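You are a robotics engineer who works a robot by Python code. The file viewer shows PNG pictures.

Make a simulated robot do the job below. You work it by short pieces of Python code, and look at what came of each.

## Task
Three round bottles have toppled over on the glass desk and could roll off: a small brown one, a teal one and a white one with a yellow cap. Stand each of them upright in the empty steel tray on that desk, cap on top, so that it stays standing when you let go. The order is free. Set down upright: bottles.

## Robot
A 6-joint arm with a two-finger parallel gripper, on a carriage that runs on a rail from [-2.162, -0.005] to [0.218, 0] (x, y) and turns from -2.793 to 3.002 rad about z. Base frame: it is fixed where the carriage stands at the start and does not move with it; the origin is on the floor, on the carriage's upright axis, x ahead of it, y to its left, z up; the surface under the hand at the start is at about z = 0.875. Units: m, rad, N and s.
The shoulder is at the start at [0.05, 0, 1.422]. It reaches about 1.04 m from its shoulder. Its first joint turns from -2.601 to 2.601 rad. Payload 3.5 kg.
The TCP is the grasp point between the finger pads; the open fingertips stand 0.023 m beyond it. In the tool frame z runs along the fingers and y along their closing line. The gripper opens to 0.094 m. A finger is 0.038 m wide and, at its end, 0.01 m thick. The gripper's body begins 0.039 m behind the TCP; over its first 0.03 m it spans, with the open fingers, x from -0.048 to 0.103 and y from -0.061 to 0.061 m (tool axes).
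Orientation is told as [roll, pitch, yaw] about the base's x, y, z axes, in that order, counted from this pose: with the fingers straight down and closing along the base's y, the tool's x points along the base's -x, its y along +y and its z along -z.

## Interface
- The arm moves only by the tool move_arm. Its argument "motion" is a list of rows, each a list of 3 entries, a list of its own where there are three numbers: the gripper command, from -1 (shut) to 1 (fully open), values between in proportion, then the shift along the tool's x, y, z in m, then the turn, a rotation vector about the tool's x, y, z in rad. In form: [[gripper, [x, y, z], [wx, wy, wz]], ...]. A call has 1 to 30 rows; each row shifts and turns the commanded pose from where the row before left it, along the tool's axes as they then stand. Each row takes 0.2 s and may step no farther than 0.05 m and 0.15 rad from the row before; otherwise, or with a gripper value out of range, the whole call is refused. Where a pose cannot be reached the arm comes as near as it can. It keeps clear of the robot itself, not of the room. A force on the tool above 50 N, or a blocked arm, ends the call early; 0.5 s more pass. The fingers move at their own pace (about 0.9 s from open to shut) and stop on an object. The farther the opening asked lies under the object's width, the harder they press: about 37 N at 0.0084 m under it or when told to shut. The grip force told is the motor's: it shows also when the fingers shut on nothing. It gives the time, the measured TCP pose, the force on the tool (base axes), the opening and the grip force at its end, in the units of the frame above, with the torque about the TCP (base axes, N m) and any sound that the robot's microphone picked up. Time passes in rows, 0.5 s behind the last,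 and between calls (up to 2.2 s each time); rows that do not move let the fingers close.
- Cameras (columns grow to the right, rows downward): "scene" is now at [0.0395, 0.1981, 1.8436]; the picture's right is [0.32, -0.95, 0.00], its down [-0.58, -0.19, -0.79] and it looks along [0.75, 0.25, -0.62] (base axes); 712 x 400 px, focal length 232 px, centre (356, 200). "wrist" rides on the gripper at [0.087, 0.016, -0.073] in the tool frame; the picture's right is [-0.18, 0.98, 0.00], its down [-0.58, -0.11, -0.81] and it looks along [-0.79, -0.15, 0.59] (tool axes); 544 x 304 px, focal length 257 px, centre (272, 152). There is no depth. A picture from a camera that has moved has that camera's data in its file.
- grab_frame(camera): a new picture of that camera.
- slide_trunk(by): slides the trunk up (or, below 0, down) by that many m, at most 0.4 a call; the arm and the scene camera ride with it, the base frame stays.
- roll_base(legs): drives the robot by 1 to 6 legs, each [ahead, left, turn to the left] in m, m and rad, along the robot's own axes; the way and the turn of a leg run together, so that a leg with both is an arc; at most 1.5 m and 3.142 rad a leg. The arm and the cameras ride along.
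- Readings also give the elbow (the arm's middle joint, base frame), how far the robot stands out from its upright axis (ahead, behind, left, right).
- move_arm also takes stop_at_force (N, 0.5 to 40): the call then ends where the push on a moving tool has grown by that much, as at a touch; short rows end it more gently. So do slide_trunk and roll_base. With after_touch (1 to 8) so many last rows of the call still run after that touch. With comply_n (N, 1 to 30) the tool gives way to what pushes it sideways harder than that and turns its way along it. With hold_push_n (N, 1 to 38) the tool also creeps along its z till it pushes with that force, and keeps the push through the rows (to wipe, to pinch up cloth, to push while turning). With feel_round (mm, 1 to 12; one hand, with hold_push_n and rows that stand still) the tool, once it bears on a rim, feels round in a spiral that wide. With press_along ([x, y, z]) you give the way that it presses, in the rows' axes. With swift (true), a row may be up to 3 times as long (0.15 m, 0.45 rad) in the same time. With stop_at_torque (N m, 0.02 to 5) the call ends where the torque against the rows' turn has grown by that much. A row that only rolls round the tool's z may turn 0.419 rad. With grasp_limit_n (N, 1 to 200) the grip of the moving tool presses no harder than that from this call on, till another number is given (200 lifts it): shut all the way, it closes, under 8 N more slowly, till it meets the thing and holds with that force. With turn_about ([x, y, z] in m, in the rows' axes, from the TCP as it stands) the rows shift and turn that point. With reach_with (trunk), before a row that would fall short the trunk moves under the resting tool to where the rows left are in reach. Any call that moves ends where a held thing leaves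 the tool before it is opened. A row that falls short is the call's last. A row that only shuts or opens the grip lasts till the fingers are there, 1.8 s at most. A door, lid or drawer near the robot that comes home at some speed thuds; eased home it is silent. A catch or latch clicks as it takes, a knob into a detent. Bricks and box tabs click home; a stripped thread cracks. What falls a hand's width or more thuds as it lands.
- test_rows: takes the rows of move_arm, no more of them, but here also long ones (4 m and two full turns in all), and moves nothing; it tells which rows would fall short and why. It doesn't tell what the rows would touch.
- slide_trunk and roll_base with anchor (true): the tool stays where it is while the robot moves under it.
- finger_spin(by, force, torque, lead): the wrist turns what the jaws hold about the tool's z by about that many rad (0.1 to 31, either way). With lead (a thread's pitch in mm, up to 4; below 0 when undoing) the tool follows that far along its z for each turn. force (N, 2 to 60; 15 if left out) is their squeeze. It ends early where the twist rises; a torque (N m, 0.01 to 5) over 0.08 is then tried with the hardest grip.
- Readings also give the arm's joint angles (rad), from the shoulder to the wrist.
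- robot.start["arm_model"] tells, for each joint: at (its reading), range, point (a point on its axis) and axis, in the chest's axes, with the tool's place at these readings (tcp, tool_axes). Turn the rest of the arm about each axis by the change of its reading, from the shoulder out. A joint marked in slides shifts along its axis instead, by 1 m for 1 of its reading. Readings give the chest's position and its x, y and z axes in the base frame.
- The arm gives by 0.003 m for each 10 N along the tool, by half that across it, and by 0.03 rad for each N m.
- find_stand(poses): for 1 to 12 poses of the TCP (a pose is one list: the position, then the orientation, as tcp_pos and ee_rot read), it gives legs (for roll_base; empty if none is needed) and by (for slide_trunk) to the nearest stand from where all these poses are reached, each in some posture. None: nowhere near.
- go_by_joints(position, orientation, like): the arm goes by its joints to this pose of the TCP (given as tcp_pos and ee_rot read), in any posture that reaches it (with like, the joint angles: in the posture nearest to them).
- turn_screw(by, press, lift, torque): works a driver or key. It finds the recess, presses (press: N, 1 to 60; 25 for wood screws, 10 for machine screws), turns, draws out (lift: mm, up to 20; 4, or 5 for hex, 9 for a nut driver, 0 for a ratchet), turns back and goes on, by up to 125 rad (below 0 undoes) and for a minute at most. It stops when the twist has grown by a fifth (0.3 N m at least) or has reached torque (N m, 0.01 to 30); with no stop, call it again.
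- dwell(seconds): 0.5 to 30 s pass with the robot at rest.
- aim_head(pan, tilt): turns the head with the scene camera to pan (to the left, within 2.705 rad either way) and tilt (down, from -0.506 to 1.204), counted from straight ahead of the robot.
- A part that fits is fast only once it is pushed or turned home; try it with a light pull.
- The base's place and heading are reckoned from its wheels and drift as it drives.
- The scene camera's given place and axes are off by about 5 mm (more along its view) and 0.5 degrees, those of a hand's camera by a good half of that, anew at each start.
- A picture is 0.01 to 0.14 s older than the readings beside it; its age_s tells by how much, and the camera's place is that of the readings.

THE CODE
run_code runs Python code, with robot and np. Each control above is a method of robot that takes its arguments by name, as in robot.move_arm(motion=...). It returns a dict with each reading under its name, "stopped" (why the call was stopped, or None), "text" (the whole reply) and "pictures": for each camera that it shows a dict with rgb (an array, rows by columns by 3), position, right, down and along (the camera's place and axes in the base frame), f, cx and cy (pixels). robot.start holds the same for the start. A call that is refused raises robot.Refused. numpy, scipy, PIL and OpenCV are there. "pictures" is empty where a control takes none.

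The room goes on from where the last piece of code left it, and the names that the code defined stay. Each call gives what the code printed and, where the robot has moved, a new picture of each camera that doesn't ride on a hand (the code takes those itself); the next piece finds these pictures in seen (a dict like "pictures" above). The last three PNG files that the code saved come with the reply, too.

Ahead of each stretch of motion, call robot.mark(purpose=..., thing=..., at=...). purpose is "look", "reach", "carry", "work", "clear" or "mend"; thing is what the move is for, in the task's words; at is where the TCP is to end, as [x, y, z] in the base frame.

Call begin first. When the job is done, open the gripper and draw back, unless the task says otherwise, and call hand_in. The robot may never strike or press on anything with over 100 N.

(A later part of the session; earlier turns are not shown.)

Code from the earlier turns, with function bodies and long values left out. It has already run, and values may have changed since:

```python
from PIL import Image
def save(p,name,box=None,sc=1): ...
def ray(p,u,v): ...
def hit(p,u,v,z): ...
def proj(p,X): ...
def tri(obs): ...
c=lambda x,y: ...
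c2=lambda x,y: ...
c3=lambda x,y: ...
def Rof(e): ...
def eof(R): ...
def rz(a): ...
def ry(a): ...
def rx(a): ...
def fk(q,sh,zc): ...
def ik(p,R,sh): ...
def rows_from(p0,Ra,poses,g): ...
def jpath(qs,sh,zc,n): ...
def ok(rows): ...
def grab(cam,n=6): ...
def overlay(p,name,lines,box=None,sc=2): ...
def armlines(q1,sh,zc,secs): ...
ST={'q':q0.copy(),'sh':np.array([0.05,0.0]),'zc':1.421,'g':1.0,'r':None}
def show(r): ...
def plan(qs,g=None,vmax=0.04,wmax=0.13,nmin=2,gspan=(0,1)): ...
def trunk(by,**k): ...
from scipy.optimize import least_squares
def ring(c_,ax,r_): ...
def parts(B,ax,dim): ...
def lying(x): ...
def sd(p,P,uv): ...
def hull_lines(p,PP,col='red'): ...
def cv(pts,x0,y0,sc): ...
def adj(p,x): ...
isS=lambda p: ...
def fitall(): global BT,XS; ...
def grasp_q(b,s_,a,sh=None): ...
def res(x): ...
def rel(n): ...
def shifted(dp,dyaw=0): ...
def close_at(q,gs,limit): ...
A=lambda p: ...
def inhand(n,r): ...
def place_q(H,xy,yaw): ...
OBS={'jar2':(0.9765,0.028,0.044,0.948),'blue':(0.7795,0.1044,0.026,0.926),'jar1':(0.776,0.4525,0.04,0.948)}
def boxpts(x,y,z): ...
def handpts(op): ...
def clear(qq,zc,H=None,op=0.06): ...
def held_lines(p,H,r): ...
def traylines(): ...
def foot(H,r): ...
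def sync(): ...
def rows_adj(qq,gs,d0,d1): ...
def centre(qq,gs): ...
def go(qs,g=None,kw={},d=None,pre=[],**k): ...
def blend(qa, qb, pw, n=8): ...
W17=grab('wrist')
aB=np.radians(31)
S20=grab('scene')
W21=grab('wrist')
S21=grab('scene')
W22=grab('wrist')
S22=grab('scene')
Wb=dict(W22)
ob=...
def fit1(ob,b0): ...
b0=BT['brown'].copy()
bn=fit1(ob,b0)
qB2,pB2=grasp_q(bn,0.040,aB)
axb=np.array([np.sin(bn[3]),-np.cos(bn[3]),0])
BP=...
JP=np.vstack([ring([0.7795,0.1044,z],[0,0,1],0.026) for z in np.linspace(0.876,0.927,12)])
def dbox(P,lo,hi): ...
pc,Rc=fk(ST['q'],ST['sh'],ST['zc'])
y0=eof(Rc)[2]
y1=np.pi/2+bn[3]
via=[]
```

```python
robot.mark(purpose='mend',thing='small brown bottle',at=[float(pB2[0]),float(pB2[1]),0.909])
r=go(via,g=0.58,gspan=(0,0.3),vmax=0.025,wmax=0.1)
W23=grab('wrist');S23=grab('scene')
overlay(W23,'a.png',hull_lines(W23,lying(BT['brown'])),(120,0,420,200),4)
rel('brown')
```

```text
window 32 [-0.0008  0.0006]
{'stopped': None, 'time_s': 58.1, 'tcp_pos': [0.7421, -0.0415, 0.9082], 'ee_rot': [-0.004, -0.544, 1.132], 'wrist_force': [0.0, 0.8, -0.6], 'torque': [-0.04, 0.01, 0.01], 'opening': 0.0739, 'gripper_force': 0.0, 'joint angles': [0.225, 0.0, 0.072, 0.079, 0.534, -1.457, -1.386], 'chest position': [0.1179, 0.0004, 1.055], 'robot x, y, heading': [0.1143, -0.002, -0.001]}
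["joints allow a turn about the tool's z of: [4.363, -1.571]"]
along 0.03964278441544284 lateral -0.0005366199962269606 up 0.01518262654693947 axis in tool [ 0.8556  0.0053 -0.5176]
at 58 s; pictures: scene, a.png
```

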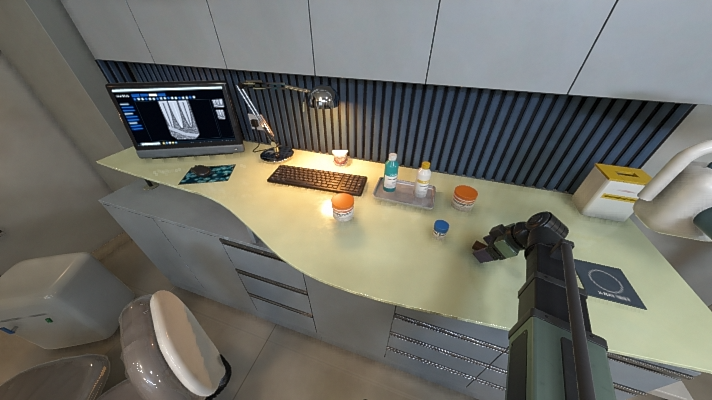

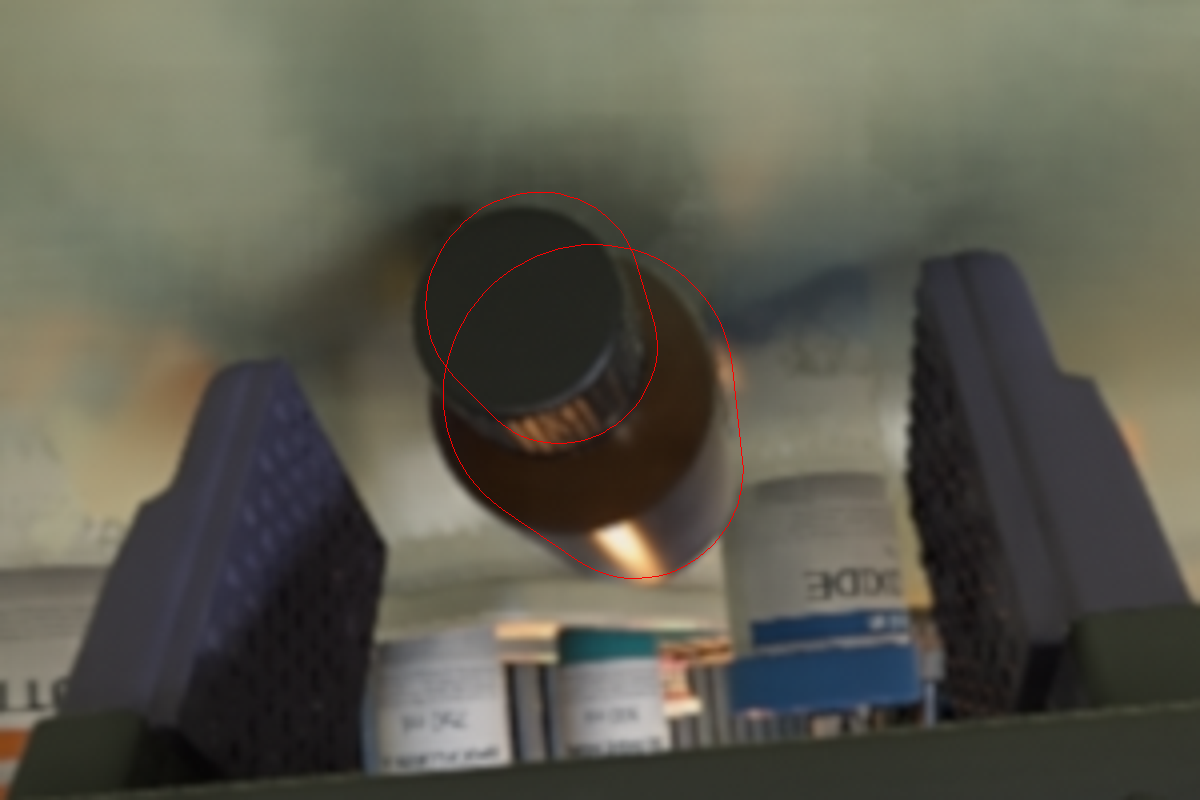

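```python
robot.mark(purpose='reach',thing='small brown bottle',at=[float(pB2[0]),float(pB2[1]),0.908])
r=robot.move_arm(motion=[[-0.1,[0,0,0],[0,0,0]],[-1,[0,0,0],[0,0,0]]],grasp_limit_n=20);show(r);ST['g']=-1;sync()
GB=r;HB=inhand('brown',GB);print(HB)
W24=grab('wrist');overlay(W24,'a.png',held_lines(W24,HB,r),(120,0,420,200),4)
print('front floor edge',[hit(W17,u/2.5,v/2.5,0.877) for u,v in ((1025,435),(1130,290),(1240,140))])
print('front rim outer',[hit(W17,u/2.5,v/2.5,0.893) for u,v in ((1080,445),(1200,300),(1345,115))])
for xy in ((0.942,0.245),(0.942,0.238),(0.945,0.24)):
  for yaw in (2.35,2.5,2.65,2.8,2.95):
    q,z,p=place_q(HB,xy,yaw);print(xy,yaw,q,round(z,3),[clear([q],z+dz,HB,0.056)[0][k] for dz in (0,0.05) for k in ('white','teal')])
```

```text
{'stopped': None, 'time_s': 60.9, 'tcp_pos': [0.7415, -0.0419, 0.9089], 'ee_rot': [-0.004, -0.544, 1.132], 'wrist_force': [0.4, 0.1, 1.3], 'torque': [-0.03, -0.01, 0.0], 'opening': 0.0301, 'gripper_force': 17.5, 'joint angles': [0.225, 0.0, 0.072, 0.079, 0.534, -1.457, -1.386], 'chest position': [0.1183, -0.0, 1.0574], 'robot x, y, heading': [0.1143, -0.002, -0.001]}
['mean force: [0.08, 0.07, 0.09]', "joints allow a turn about the tool's z of: [4.363, -1.571]"]
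(array([-0.0262,  0.    ,  0.0344]), array([ 0.8556,  0.    , -0.5176]), array([0.0157, 0.0466, 0.0589, 0.0719, 0.0091]))
front floor edge [array([0.9097, 0.2739, 0.877 ]), array([0.912 , 0.2173, 0.877 ]), array([0.9142, 0.1567, 0.877 ])]
front rim outer [array([0.9  , 0.272, 0.893]), array([0.8989, 0.2182, 0.893 ]), array([0.8991, 0.1489, 0.893 ])]
(0.942, 0.245) 2.35 [-0.4998  0.752  -1.0091 -1.3326 -1.7182] 1.008 [0.029, 0.0, 0.029, 0.001]
(0.942, 0.245) 2.5 [-0.4882  0.7293 -0.9813 -1.1969 -1.8104] 1.008 [0.029, 0.0, 0.029, 0.001]
(0.942, 0.245) 2.65 [-0.4713  0.7082 -0.9357 -1.0602 -1.9165] 1.008 [0.026, 0.0, 0.026, 0.007]
(0.942, 0.245) 2.8 [-0.4491  0.6895 -0.8657 -0.925  -2.0441] 1.008 [0.022, 0.002, 0.022, 0.015]
(0.942, 0.245) 2.95 [-0.4218  0.6738 -0.7606 -0.7959 -2.2047] 1.008 [0.016, 0.007, 0.016, 0.016]
(0.942, 0.238) 2.35 [-0.4916  0.7487 -1.008  -1.3256 -1.7227] 1.008 [0.023, 0.002, 0.023, 0.004]
(0.942, 0.238) 2.5 [-0.4797  0.726  -0.9794 -1.1899 -1.8155] 1.008 [0.024, 0.005, 0.024, 0.005]
(0.942, 0.238) 2.65 [-0.4625  0.7051 -0.9327 -1.0531 -1.9225] 1.008 [0.023, 0.006, 0.023, 0.01]
(0.942, 0.238) 2.8 [-0.4399  0.6865 -0.8612 -0.918  -2.0516] 1.008 [0.019, 0.006, 0.019, 0.018]
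(0.942, 0.238) 2.95 [-0.4123  0.671  -0.7538 -0.7894 -2.2145] 1.008 [0.014, 0.011, 0.014, 0.022]
(0.945, 0.24) 2.35 [-0.4921  0.7523 -1.0081 -1.326  -1.7225] 1.008 [0.023, 0.0, 0.023, 0.0]
(0.945, 0.24) 2.5 [-0.4803  0.7296 -0.9795 -1.1903 -1.8152] 1.008 [0.023, 0.002, 0.023, 0.002]
(0.945, 0.24) 2.65 [-0.4631  0.7086 -0.933  -1.0536 -1.9221] 1.008 [0.022, 0.002, 0.022, 0.007]
(0.945, 0.24) 2.8 [-0.4406  0.6901 -0.8616 -0.9186 -2.051 ] 1.008 [0.017, 0.003, 0.017, 0.014]
(0.945, 0.24) 2.95 [-0.4132  0.6746 -0.7545 -0.79   -2.2135] 1.008 [0.012, 0.007, 0.012, 0.019]
at 61 s; pictures: scene, a.png
```

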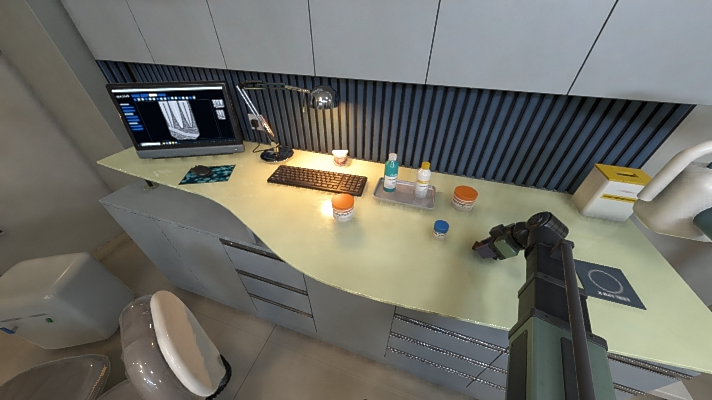

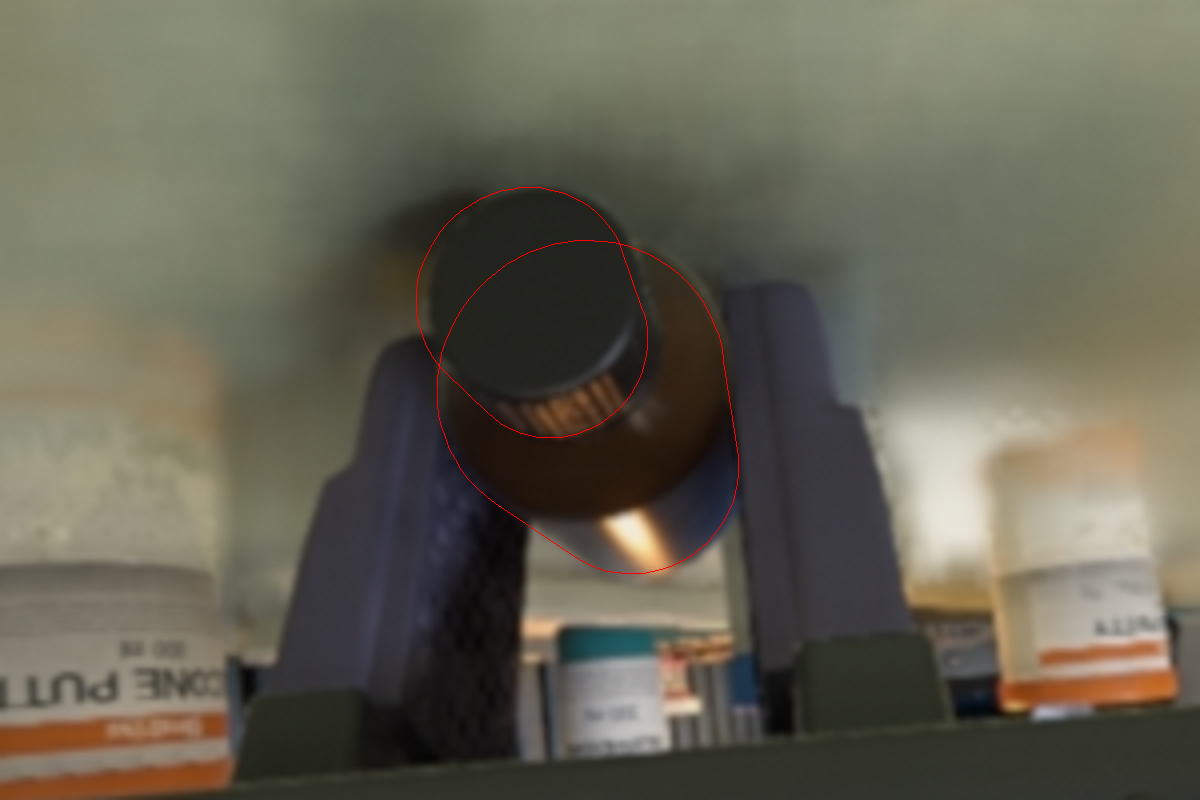

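```python
def handpts(op): return np.vstack([boxpts((-.019,.019),(op/2,op/2+.014),(-.039,.023)),boxpts((-.019,.019),(-op/2,-op/2-.014),(-.039,.023)),boxpts((-.048,.048),(-.061,.061),(-.1,-.039)),boxpts((.048,.103),(-.015,.045),(-.1,-.05))])
qP,zP,pP=place_q(HB,(0.943,0.245),2.75);print(qP,zP,pP,[clear([qP],zP+dz,HB,0.06)[0] for dz in (0,0.05,0.1)])
lift=0.13
for pw in ([1,1,1,1,1],[1.3,-1.5,1,1,1],[1.2,-1.3,1.2,1,1]):
    print(pw,clear(plan(blend(ST['q'],qP,pw),vmax=0.01,wmax=0.03)[1],ST['zc']+lift,HB,0.03))
robot.mark(purpose='carry',thing='small brown bottle',at=pP.tolist())
r=trunk(lift);sync()
W25=grab('wrist');overlay(W25,'a.png',held_lines(W25,HB,r),(120,0,420,200),4)
```

```text
[-0.4564  0.6964 -0.8921 -0.9692 -1.9991] 1.007763858087015 [0.9283 0.2511 0.9193] [{'jar2': 0.131, 'blue': 0.105, 'jar1': 0.086, 'white': 0.022, 'teal': 0.015, 'desk': 0.002}, {'jar2': 0.134, 'blue': 0.11, 'jar1': 0.092, 'white': 0.022, 'teal': 0.015, 'desk': 0.052}, {'jar2': 0.149, 'blue': 0.13, 'jar1': 0.119, 'white': 0.022, 'teal': 0.015, 'desk': 0.102}]
[1, 1, 1, 1, 1] ({'jar2': 0.074, 'blue': 0.072, 'jar1': 0.181, 'white': 0.019, 'teal': 0.042, 'desk': 0.099}, 1.238)
[1.3, -1.5, 1, 1, 1] ({'jar2': 0.108, 'blue': 0.052, 'jar1': 0.181, 'white': 0.035, 'teal': 0.042, 'desk': 0.099}, 1.238)
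[1.2, -1.3, 1.2, 1, 1] ({'jar2': 0.091, 'blue': 0.063, 'jar1': 0.181, 'white': 0.028, 'teal': 0.042, 'desk': 0.098}, 1.238)
{'stopped': None, 'time_s': 62.7, 'tcp_pos': [0.7428, -0.0424, 1.0404], 'ee_rot': [-0.004, -0.542, 1.132], 'wrist_force': [0.8, -0.5, -1.0], 'torque': [-0.01, 0.01, 0.01], 'opening': 0.0301, 'gripper_force': 16.8, 'joint angles': [0.223, 0.0, 0.072, 0.079, 0.532, -1.457, -1.386], 'chest position': [0.1176, -0.0002, 1.1874], 'robot x, y, heading': [0.1143, -0.002, -0.001]}
at 63 s; pictures: scene, a.png
```

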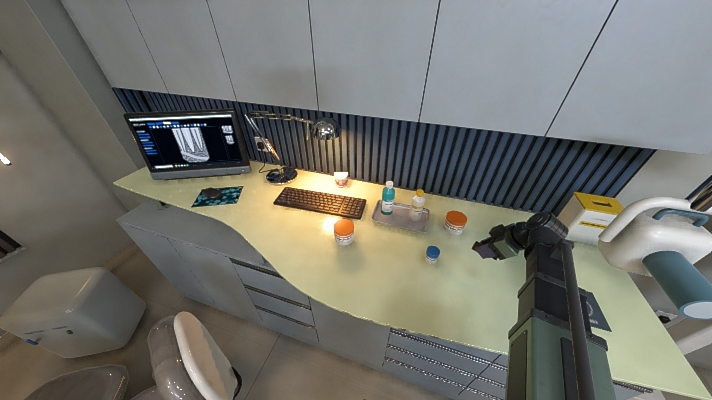

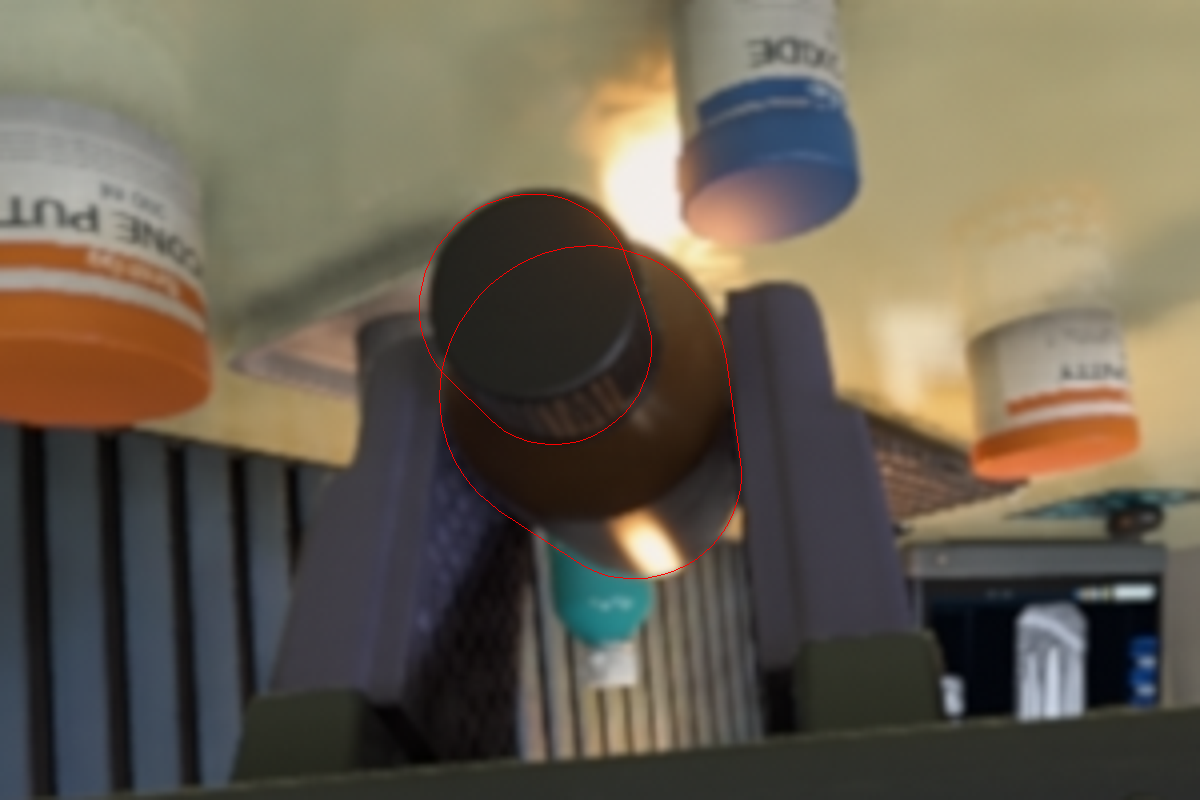

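```python
r=go(blend(ST['q'],qP,[1.3,-1.5,1,1,1]),wmax=0.12)
W26=grab('wrist');S26=grab('scene')
def stand_lines(p): return hull_lines(p,parts(np.array([0.99,0.191,0.877]),np.array([0,0,1.]),BT['white'][4:]),'orange')+hull_lines(p,parts(np.array([0.989,0.32,0.877]),np.array([0,0,1.]),BT['teal'][4:]),'orange')
overlay(W26,'a.png',held_lines(W26,HB,r)+traylines()+foot(HB,r)+stand_lines(W26),None,2.5)
overlay(A(S26),'b.png',held_lines(A(S26),HB,r)+traylines(),(320,130,480,290),7)
```

```text
window 17 [ 0.0003 -0.0022]
{'stopped': None, 'time_s': 67.2, 'tcp_pos': [0.9299, 0.2512, 1.0967], 'ee_rot': [-0.008, 1.022, 2.735], 'wrist_force': [0.6, -0.7, -0.8], 'torque': [0.01, 0.01, 0.01], 'opening': 0.0301, 'gripper_force': 17.1, 'joint angles': [-0.459, 0.0, 0.147, 0.152, -0.89, -0.976, -1.991], 'chest position': [0.1182, 0.0004, 1.186], 'robot x, y, heading': [0.1143, -0.002, -0.001]}
["joints allow a turn about the tool's z of: [4.887, -0.873]"]
bottom [0.9444 0.2452 1.0564] axis [ 0.0028 -0.0057  1.    ]
at 67 s; pictures: scene, a.png, b.png
```

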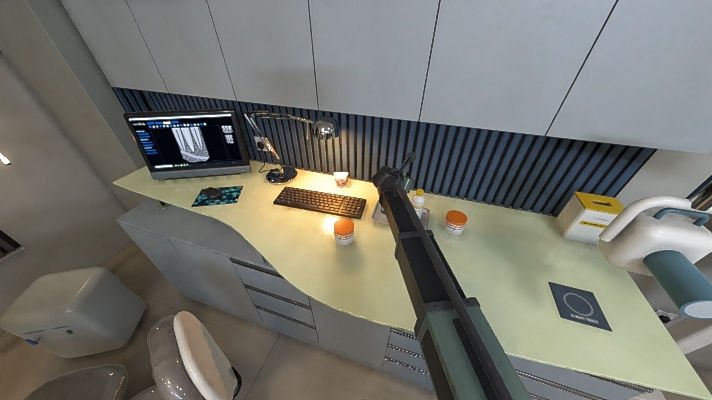

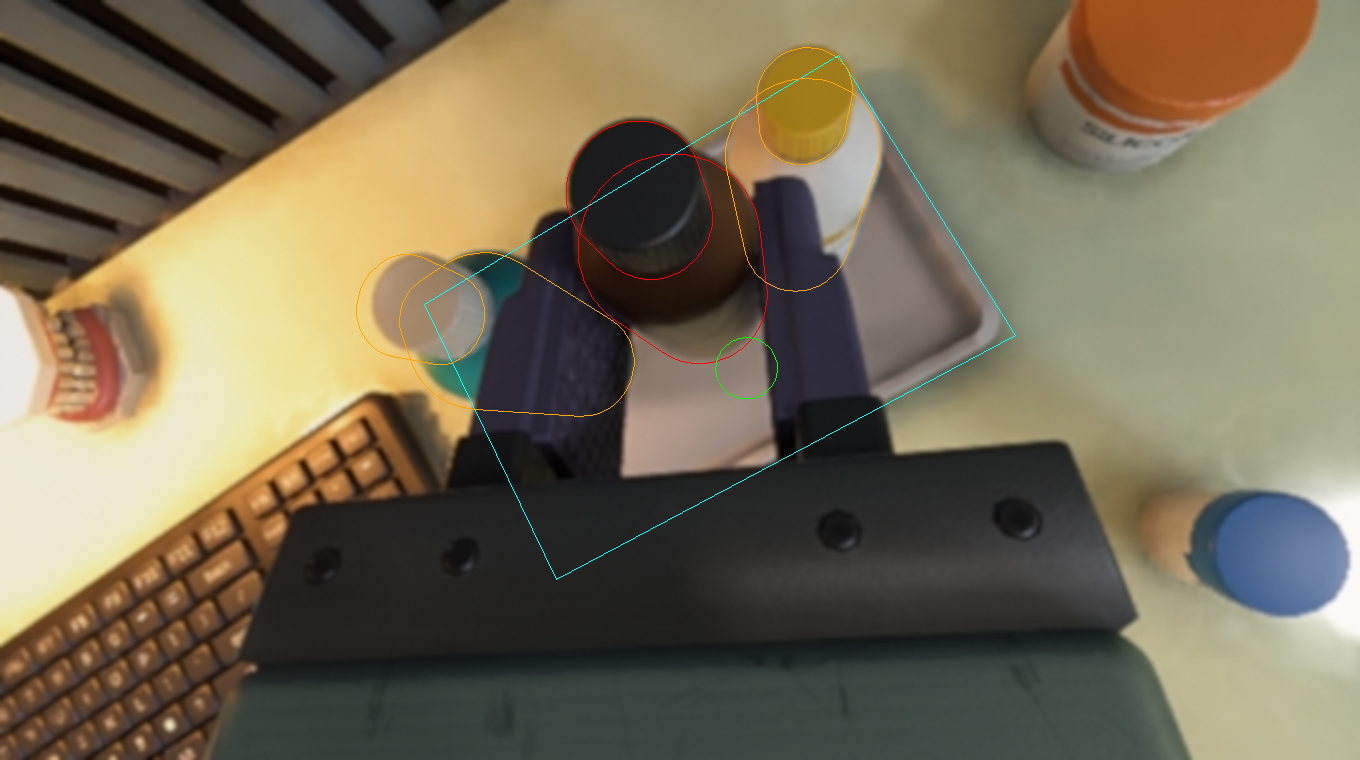

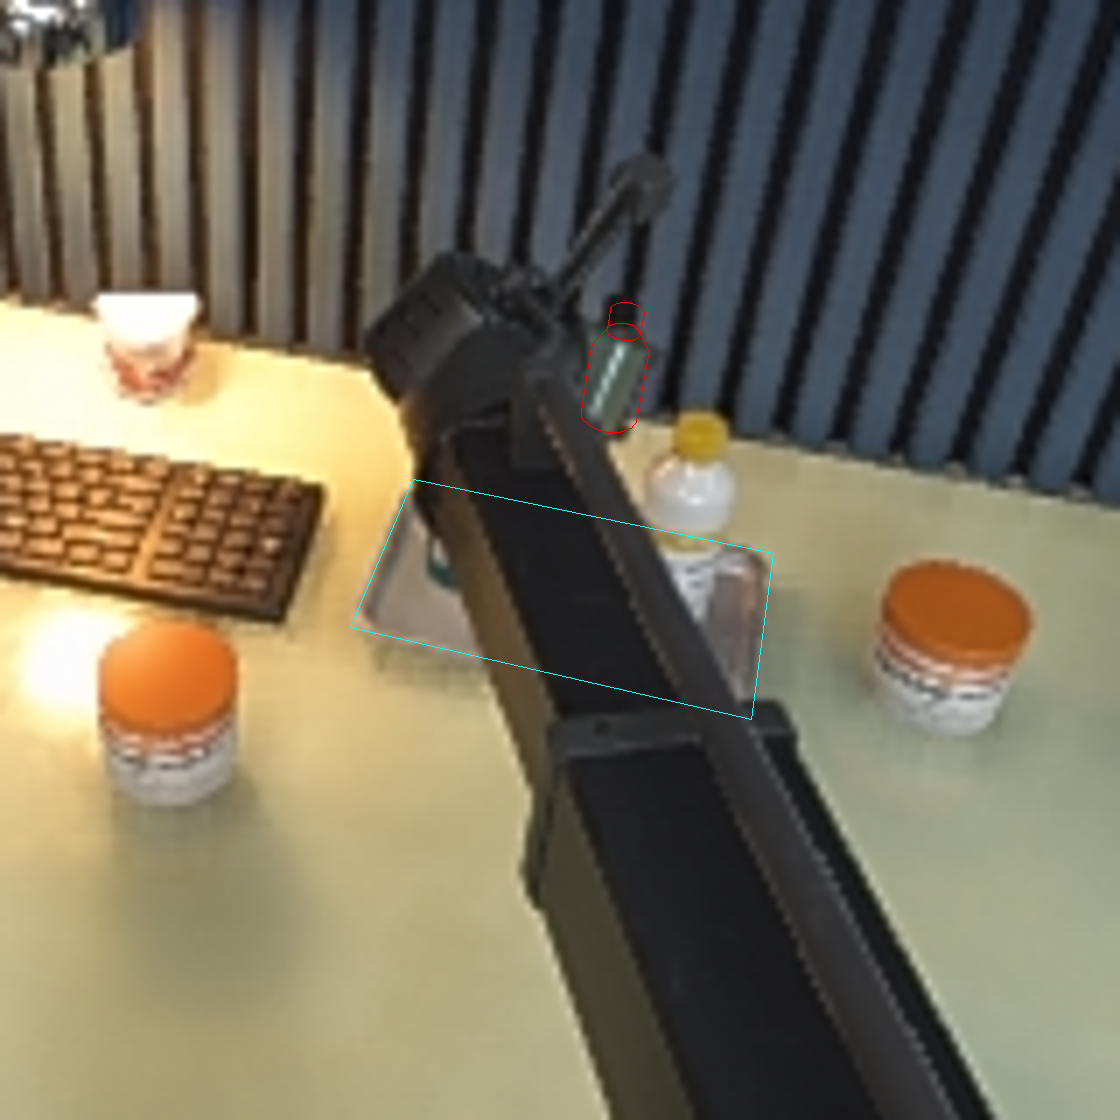

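```python
r=trunk(-0.169)
if r['stopped'] is None: r=trunk(-0.018,stop_at_force=3.0)
foot(HB,r)
W27=grab('wrist');S27=grab('scene')
overlay(W27,'a.png',held_lines(W27,HB,r)+traylines(),None,2.5)
overlay(A(S27),'b.png',traylines(),(320,130,480,290),7)
```

```text
{'stopped': None, 'time_s': 69.7, 'tcp_pos': [0.9295, 0.2513, 0.9268], 'ee_rot': [-0.01, 1.022, 2.733], 'wrist_force': [0.2, 0.0, -0.1], 'torque': [0.01, 0.0, 0.0], 'opening': 0.0301, 'gripper_force': 17.3, 'joint angles': [-0.457, 0.0, 0.147, 0.152, -0.89, -0.976, -1.991], 'chest position': [0.1175, 0.0006, 1.0173], 'robot x, y, heading': [0.1143, -0.002, -0.001]}
{'stopped': 'the force on the tool changed by as much as was asked; the commanded pose is now the measured one', 'time_s': 71.1, 'tcp_pos': [0.9287, 0.2513, 0.918], 'ee_rot': [-0.01, 1.022, 2.733], 'wrist_force': [-0.2, 0.2, 1.4], 'torque': [-0.04, -0.04, -0.01], 'opening': 0.0301, 'gripper_force': 17.2, 'joint angles': [-0.457, 0.0, 0.147, 0.152, -0.89, -0.976, -1.991], 'chest position': [0.1176, 0.0002, 1.0086], 'robot x, y, heading': [0.1143, -0.002, -0.001]}
['stopped: the force on the tool changed by as much as was asked; the commanded pose is now the measured one']
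bottom [0.9432 0.2454 0.8777] axis [ 0.0023 -0.0067  1.    ]
at 71 s; pictures: scene, a.png, b.png
```

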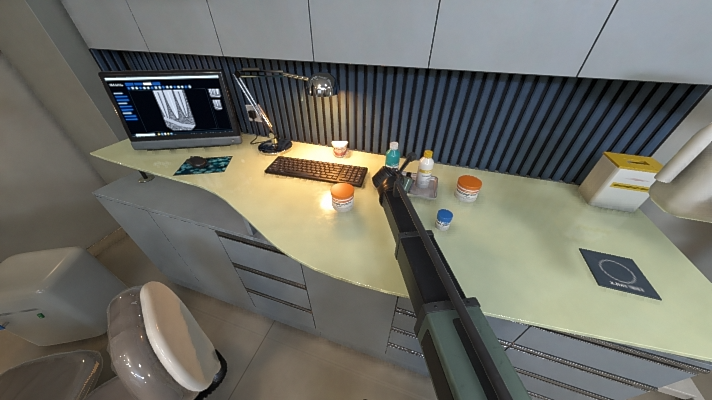

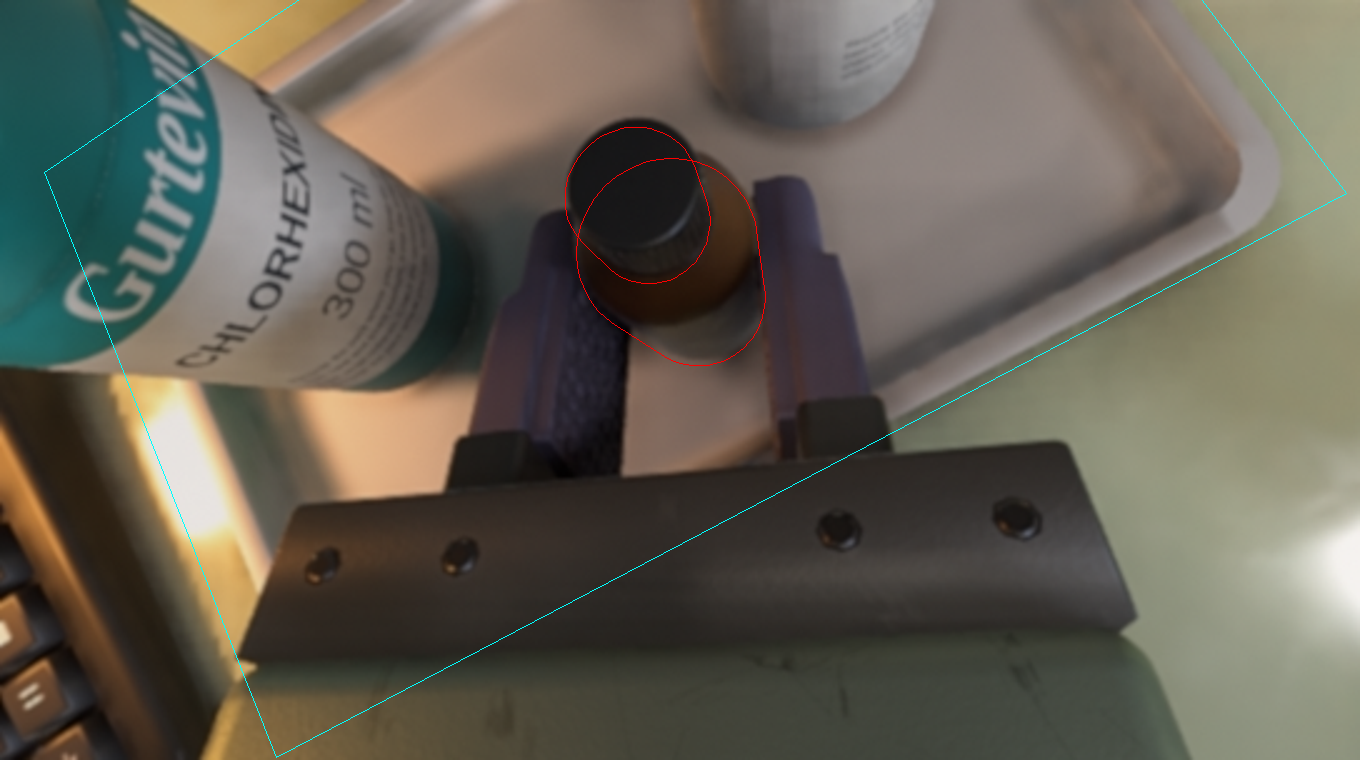

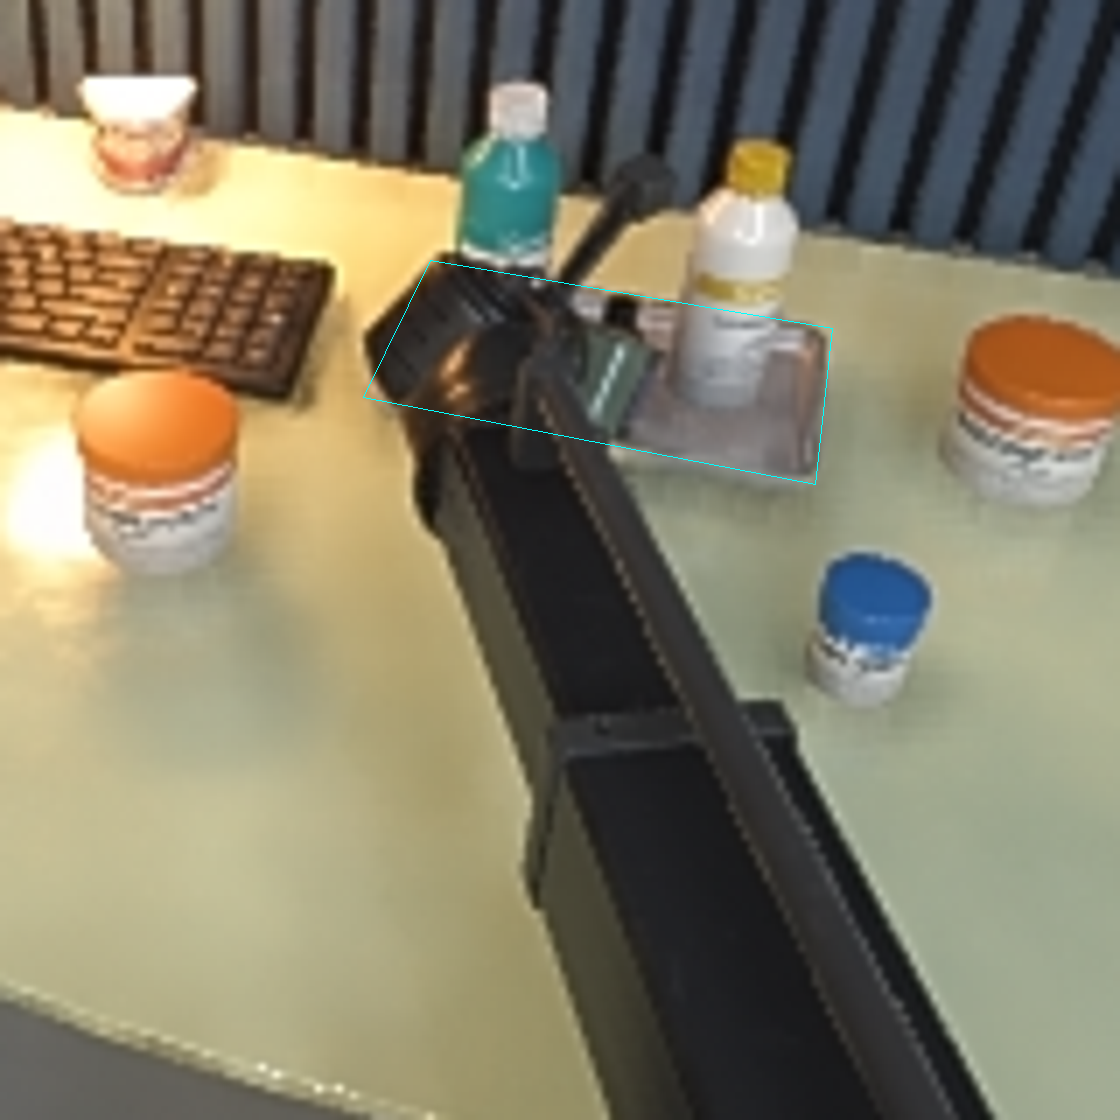

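```python
robot.mark(purpose='clear',thing='small brown bottle',at=[0.929,0.251,1.018])
r=robot.move_arm(motion=[[-0.27,[0,0,0],[0,0,0]],[0.06,[0,0,0],[0,0,0]]]);show(r);ST['g']=0.06
W28=grab('wrist')
if r['stopped'] is None and r['opening']>0.045: r=trunk(0.10)
sync()
W29=grab('wrist')
Image.fromarray(np.vstack([W28['rgb'],W29['rgb']])).resize((1088,1216),Image.LANCZOS).save('a.png')
OBS['brown']=(0.943,0.245,0.016,0.95)
qE=ST['q'].copy();qE[1]=0.48;qE[0]=-0.15
print(fk(qE,ST['sh'],ST['zc'])[0],clear(plan(blend(ST['q'],qE,[-2.5,1.5,1,1,1]),vmax=0.01,wmax=0.03)[1],ST['zc'],None,0.06))
```

```text
{'stopped': None, 'time_s': 72.0, 'tcp_pos': [0.9287, 0.2513, 0.9179], 'ee_rot': [-0.01, 1.022, 2.733], 'wrist_force': [0.0, 0.3, 0.6], 'torque': [-0.01, 0.0, -0.02], 'opening': 0.0492, 'gripper_force': 0.0, 'joint angles': [-0.457, 0.0, 0.147, 0.152, -0.89, -0.976, -1.991], 'chest position': [0.1177, 0.0002, 1.0086], 'robot x, y, heading': [0.1143, -0.002, -0.001]}
['mean force: [0.17, 0.05, 0.09]', "joints allow a turn about the tool's z of: [4.887, -0.873]"]
{'stopped': None, 'time_s': 73.5, 'tcp_pos': [0.9285, 0.251, 1.0193], 'ee_rot': [-0.008, 1.022, 2.735], 'wrist_force': [0.5, -0.1, -0.1], 'torque': [0.0, 0.02, -0.01], 'opening': 0.0492, 'gripper_force': 0.1, 'joint angles': [-0.457, 0.0, 0.147, 0.152, -0.89, -0.976, -1.991], 'chest position': [0.1174, 0.0006, 1.1084], 'robot x, y, heading': [0.1143, -0.002, -0.001]}
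[ 0.7538 -0.0228  1.0193] ({'jar2': 0.143, 'blue': 0.065, 'jar1': 0.118, 'white': 0.024, 'teal': 0.016, 'brown': 0.042, 'desk': 0.114}, 1.159)
at 74 s; pictures: scene, a.png
```

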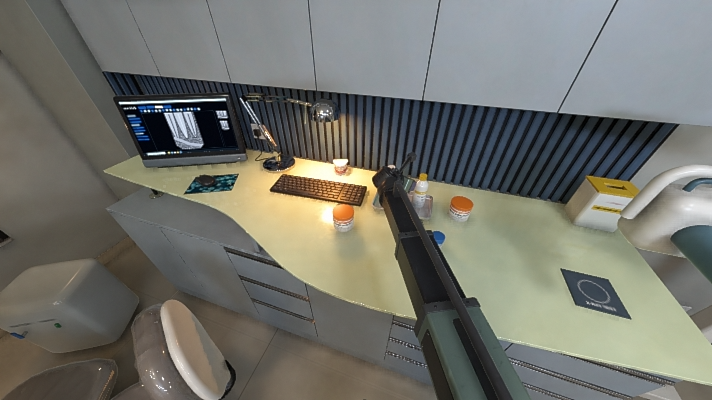

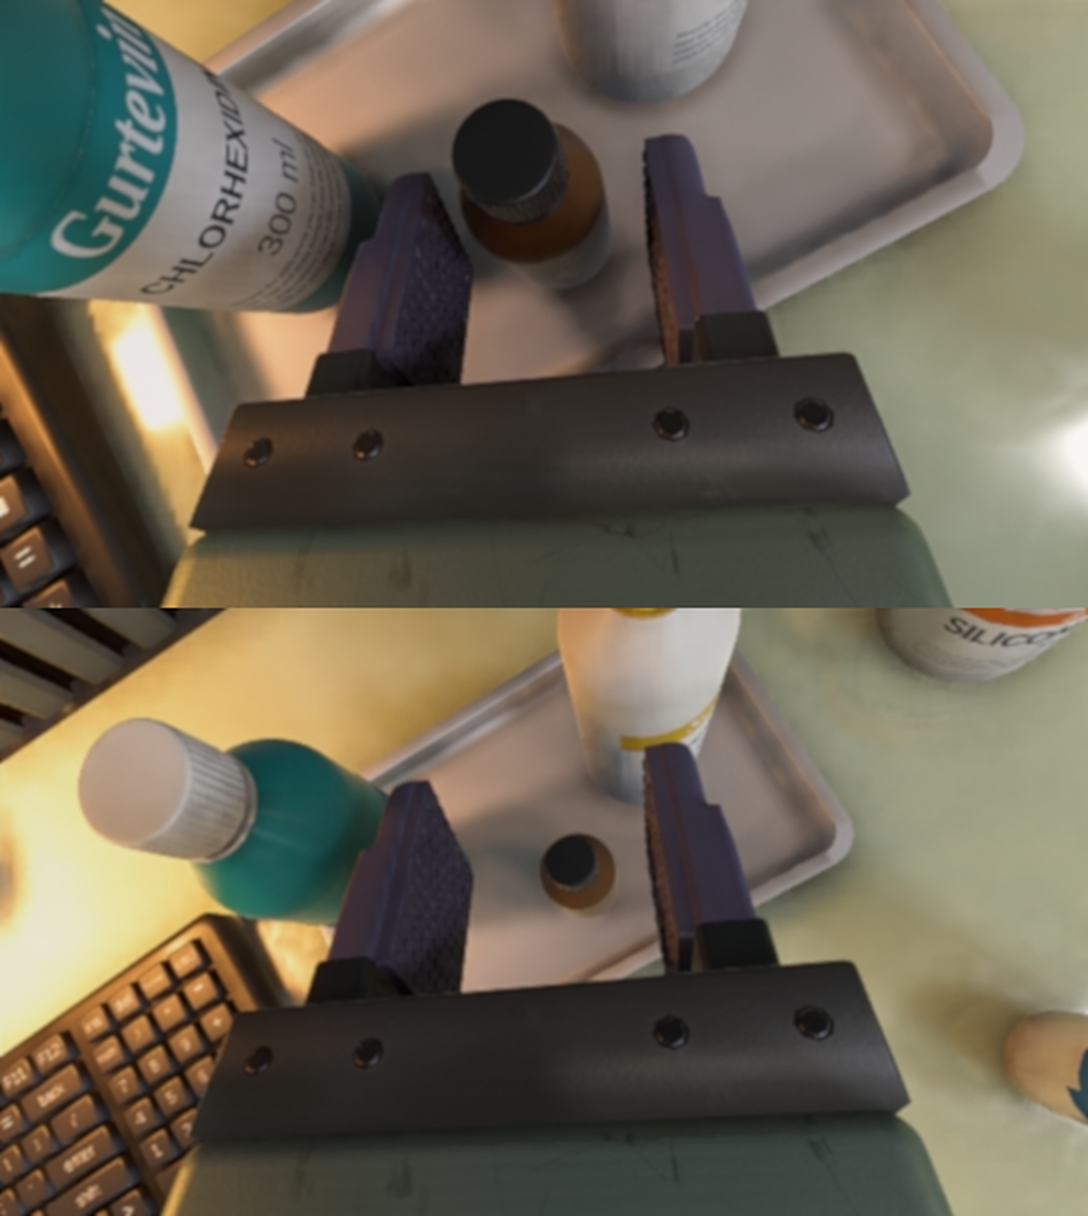

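```python
qE=ST['q'].copy();qE[1]=0.47
robot.mark(purpose='clear',thing='small brown bottle',at=fk(qE,ST['sh'],ST['zc'])[0].tolist())
r=go([qE],g=1,gspan=(0.3,0.9))
S30=grab('scene')
save(S30,'a.png',(320,150,490,270),8)
print(r['stopped'])
for n in ('jar1','jar2','blue'): print(n,(proj(A(S30),np.array(OBS[n])[[0,1,3]])-[320,150])*8)
```

```text
window 37 [-0.0004 -0.0015]
{'stopped': None, 'time_s': 75.8, 'tcp_pos': [0.7243, 0.1499, 1.0184], 'ee_rot': [-0.012, 1.027, 2.735], 'wrist_force': [1.3, 0.1, 0.1], 'torque': [0.01, 0.01, -0.01], 'opening': 0.0932, 'gripper_force': 0.1, 'joint angles': [-0.459, 0.0, 0.031, 0.037, -0.894, -0.972, -1.99], 'chest position': [0.1176, 0.0008, 1.1076], 'robot x, y, heading': [0.1143, -0.002, -0.001]}
["joints allow a turn about the tool's z of: [4.887, -0.873]"]
None
jar1 [190.1753 485.6725]
jar2 [1136.8261  415.0426]
blue [944.2371 688.493 ]
at 76 s; pictures: scene, a.png
```

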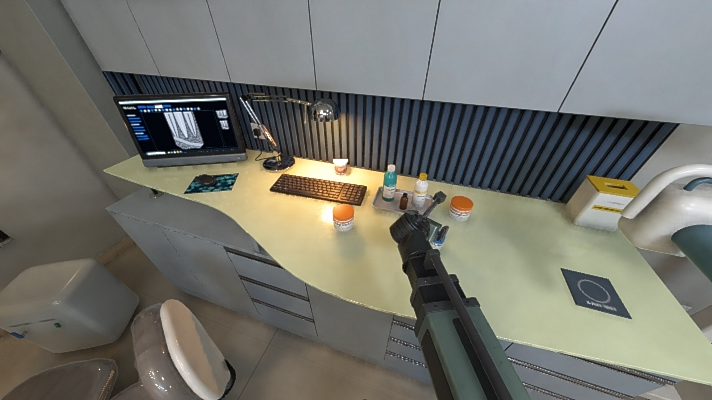

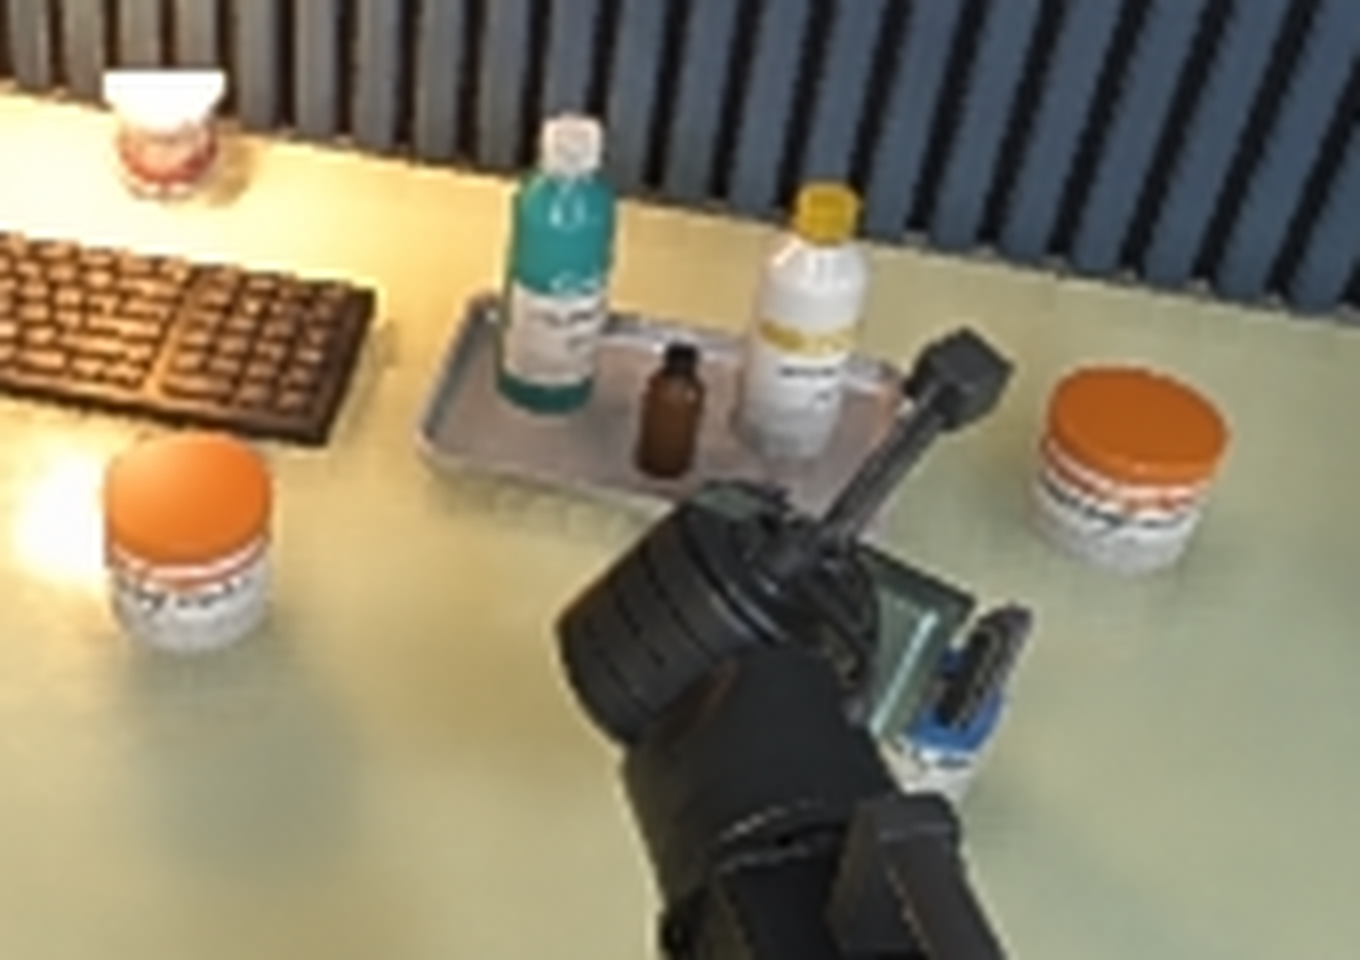

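Request:
hand_in()

```text
Handed in.
```

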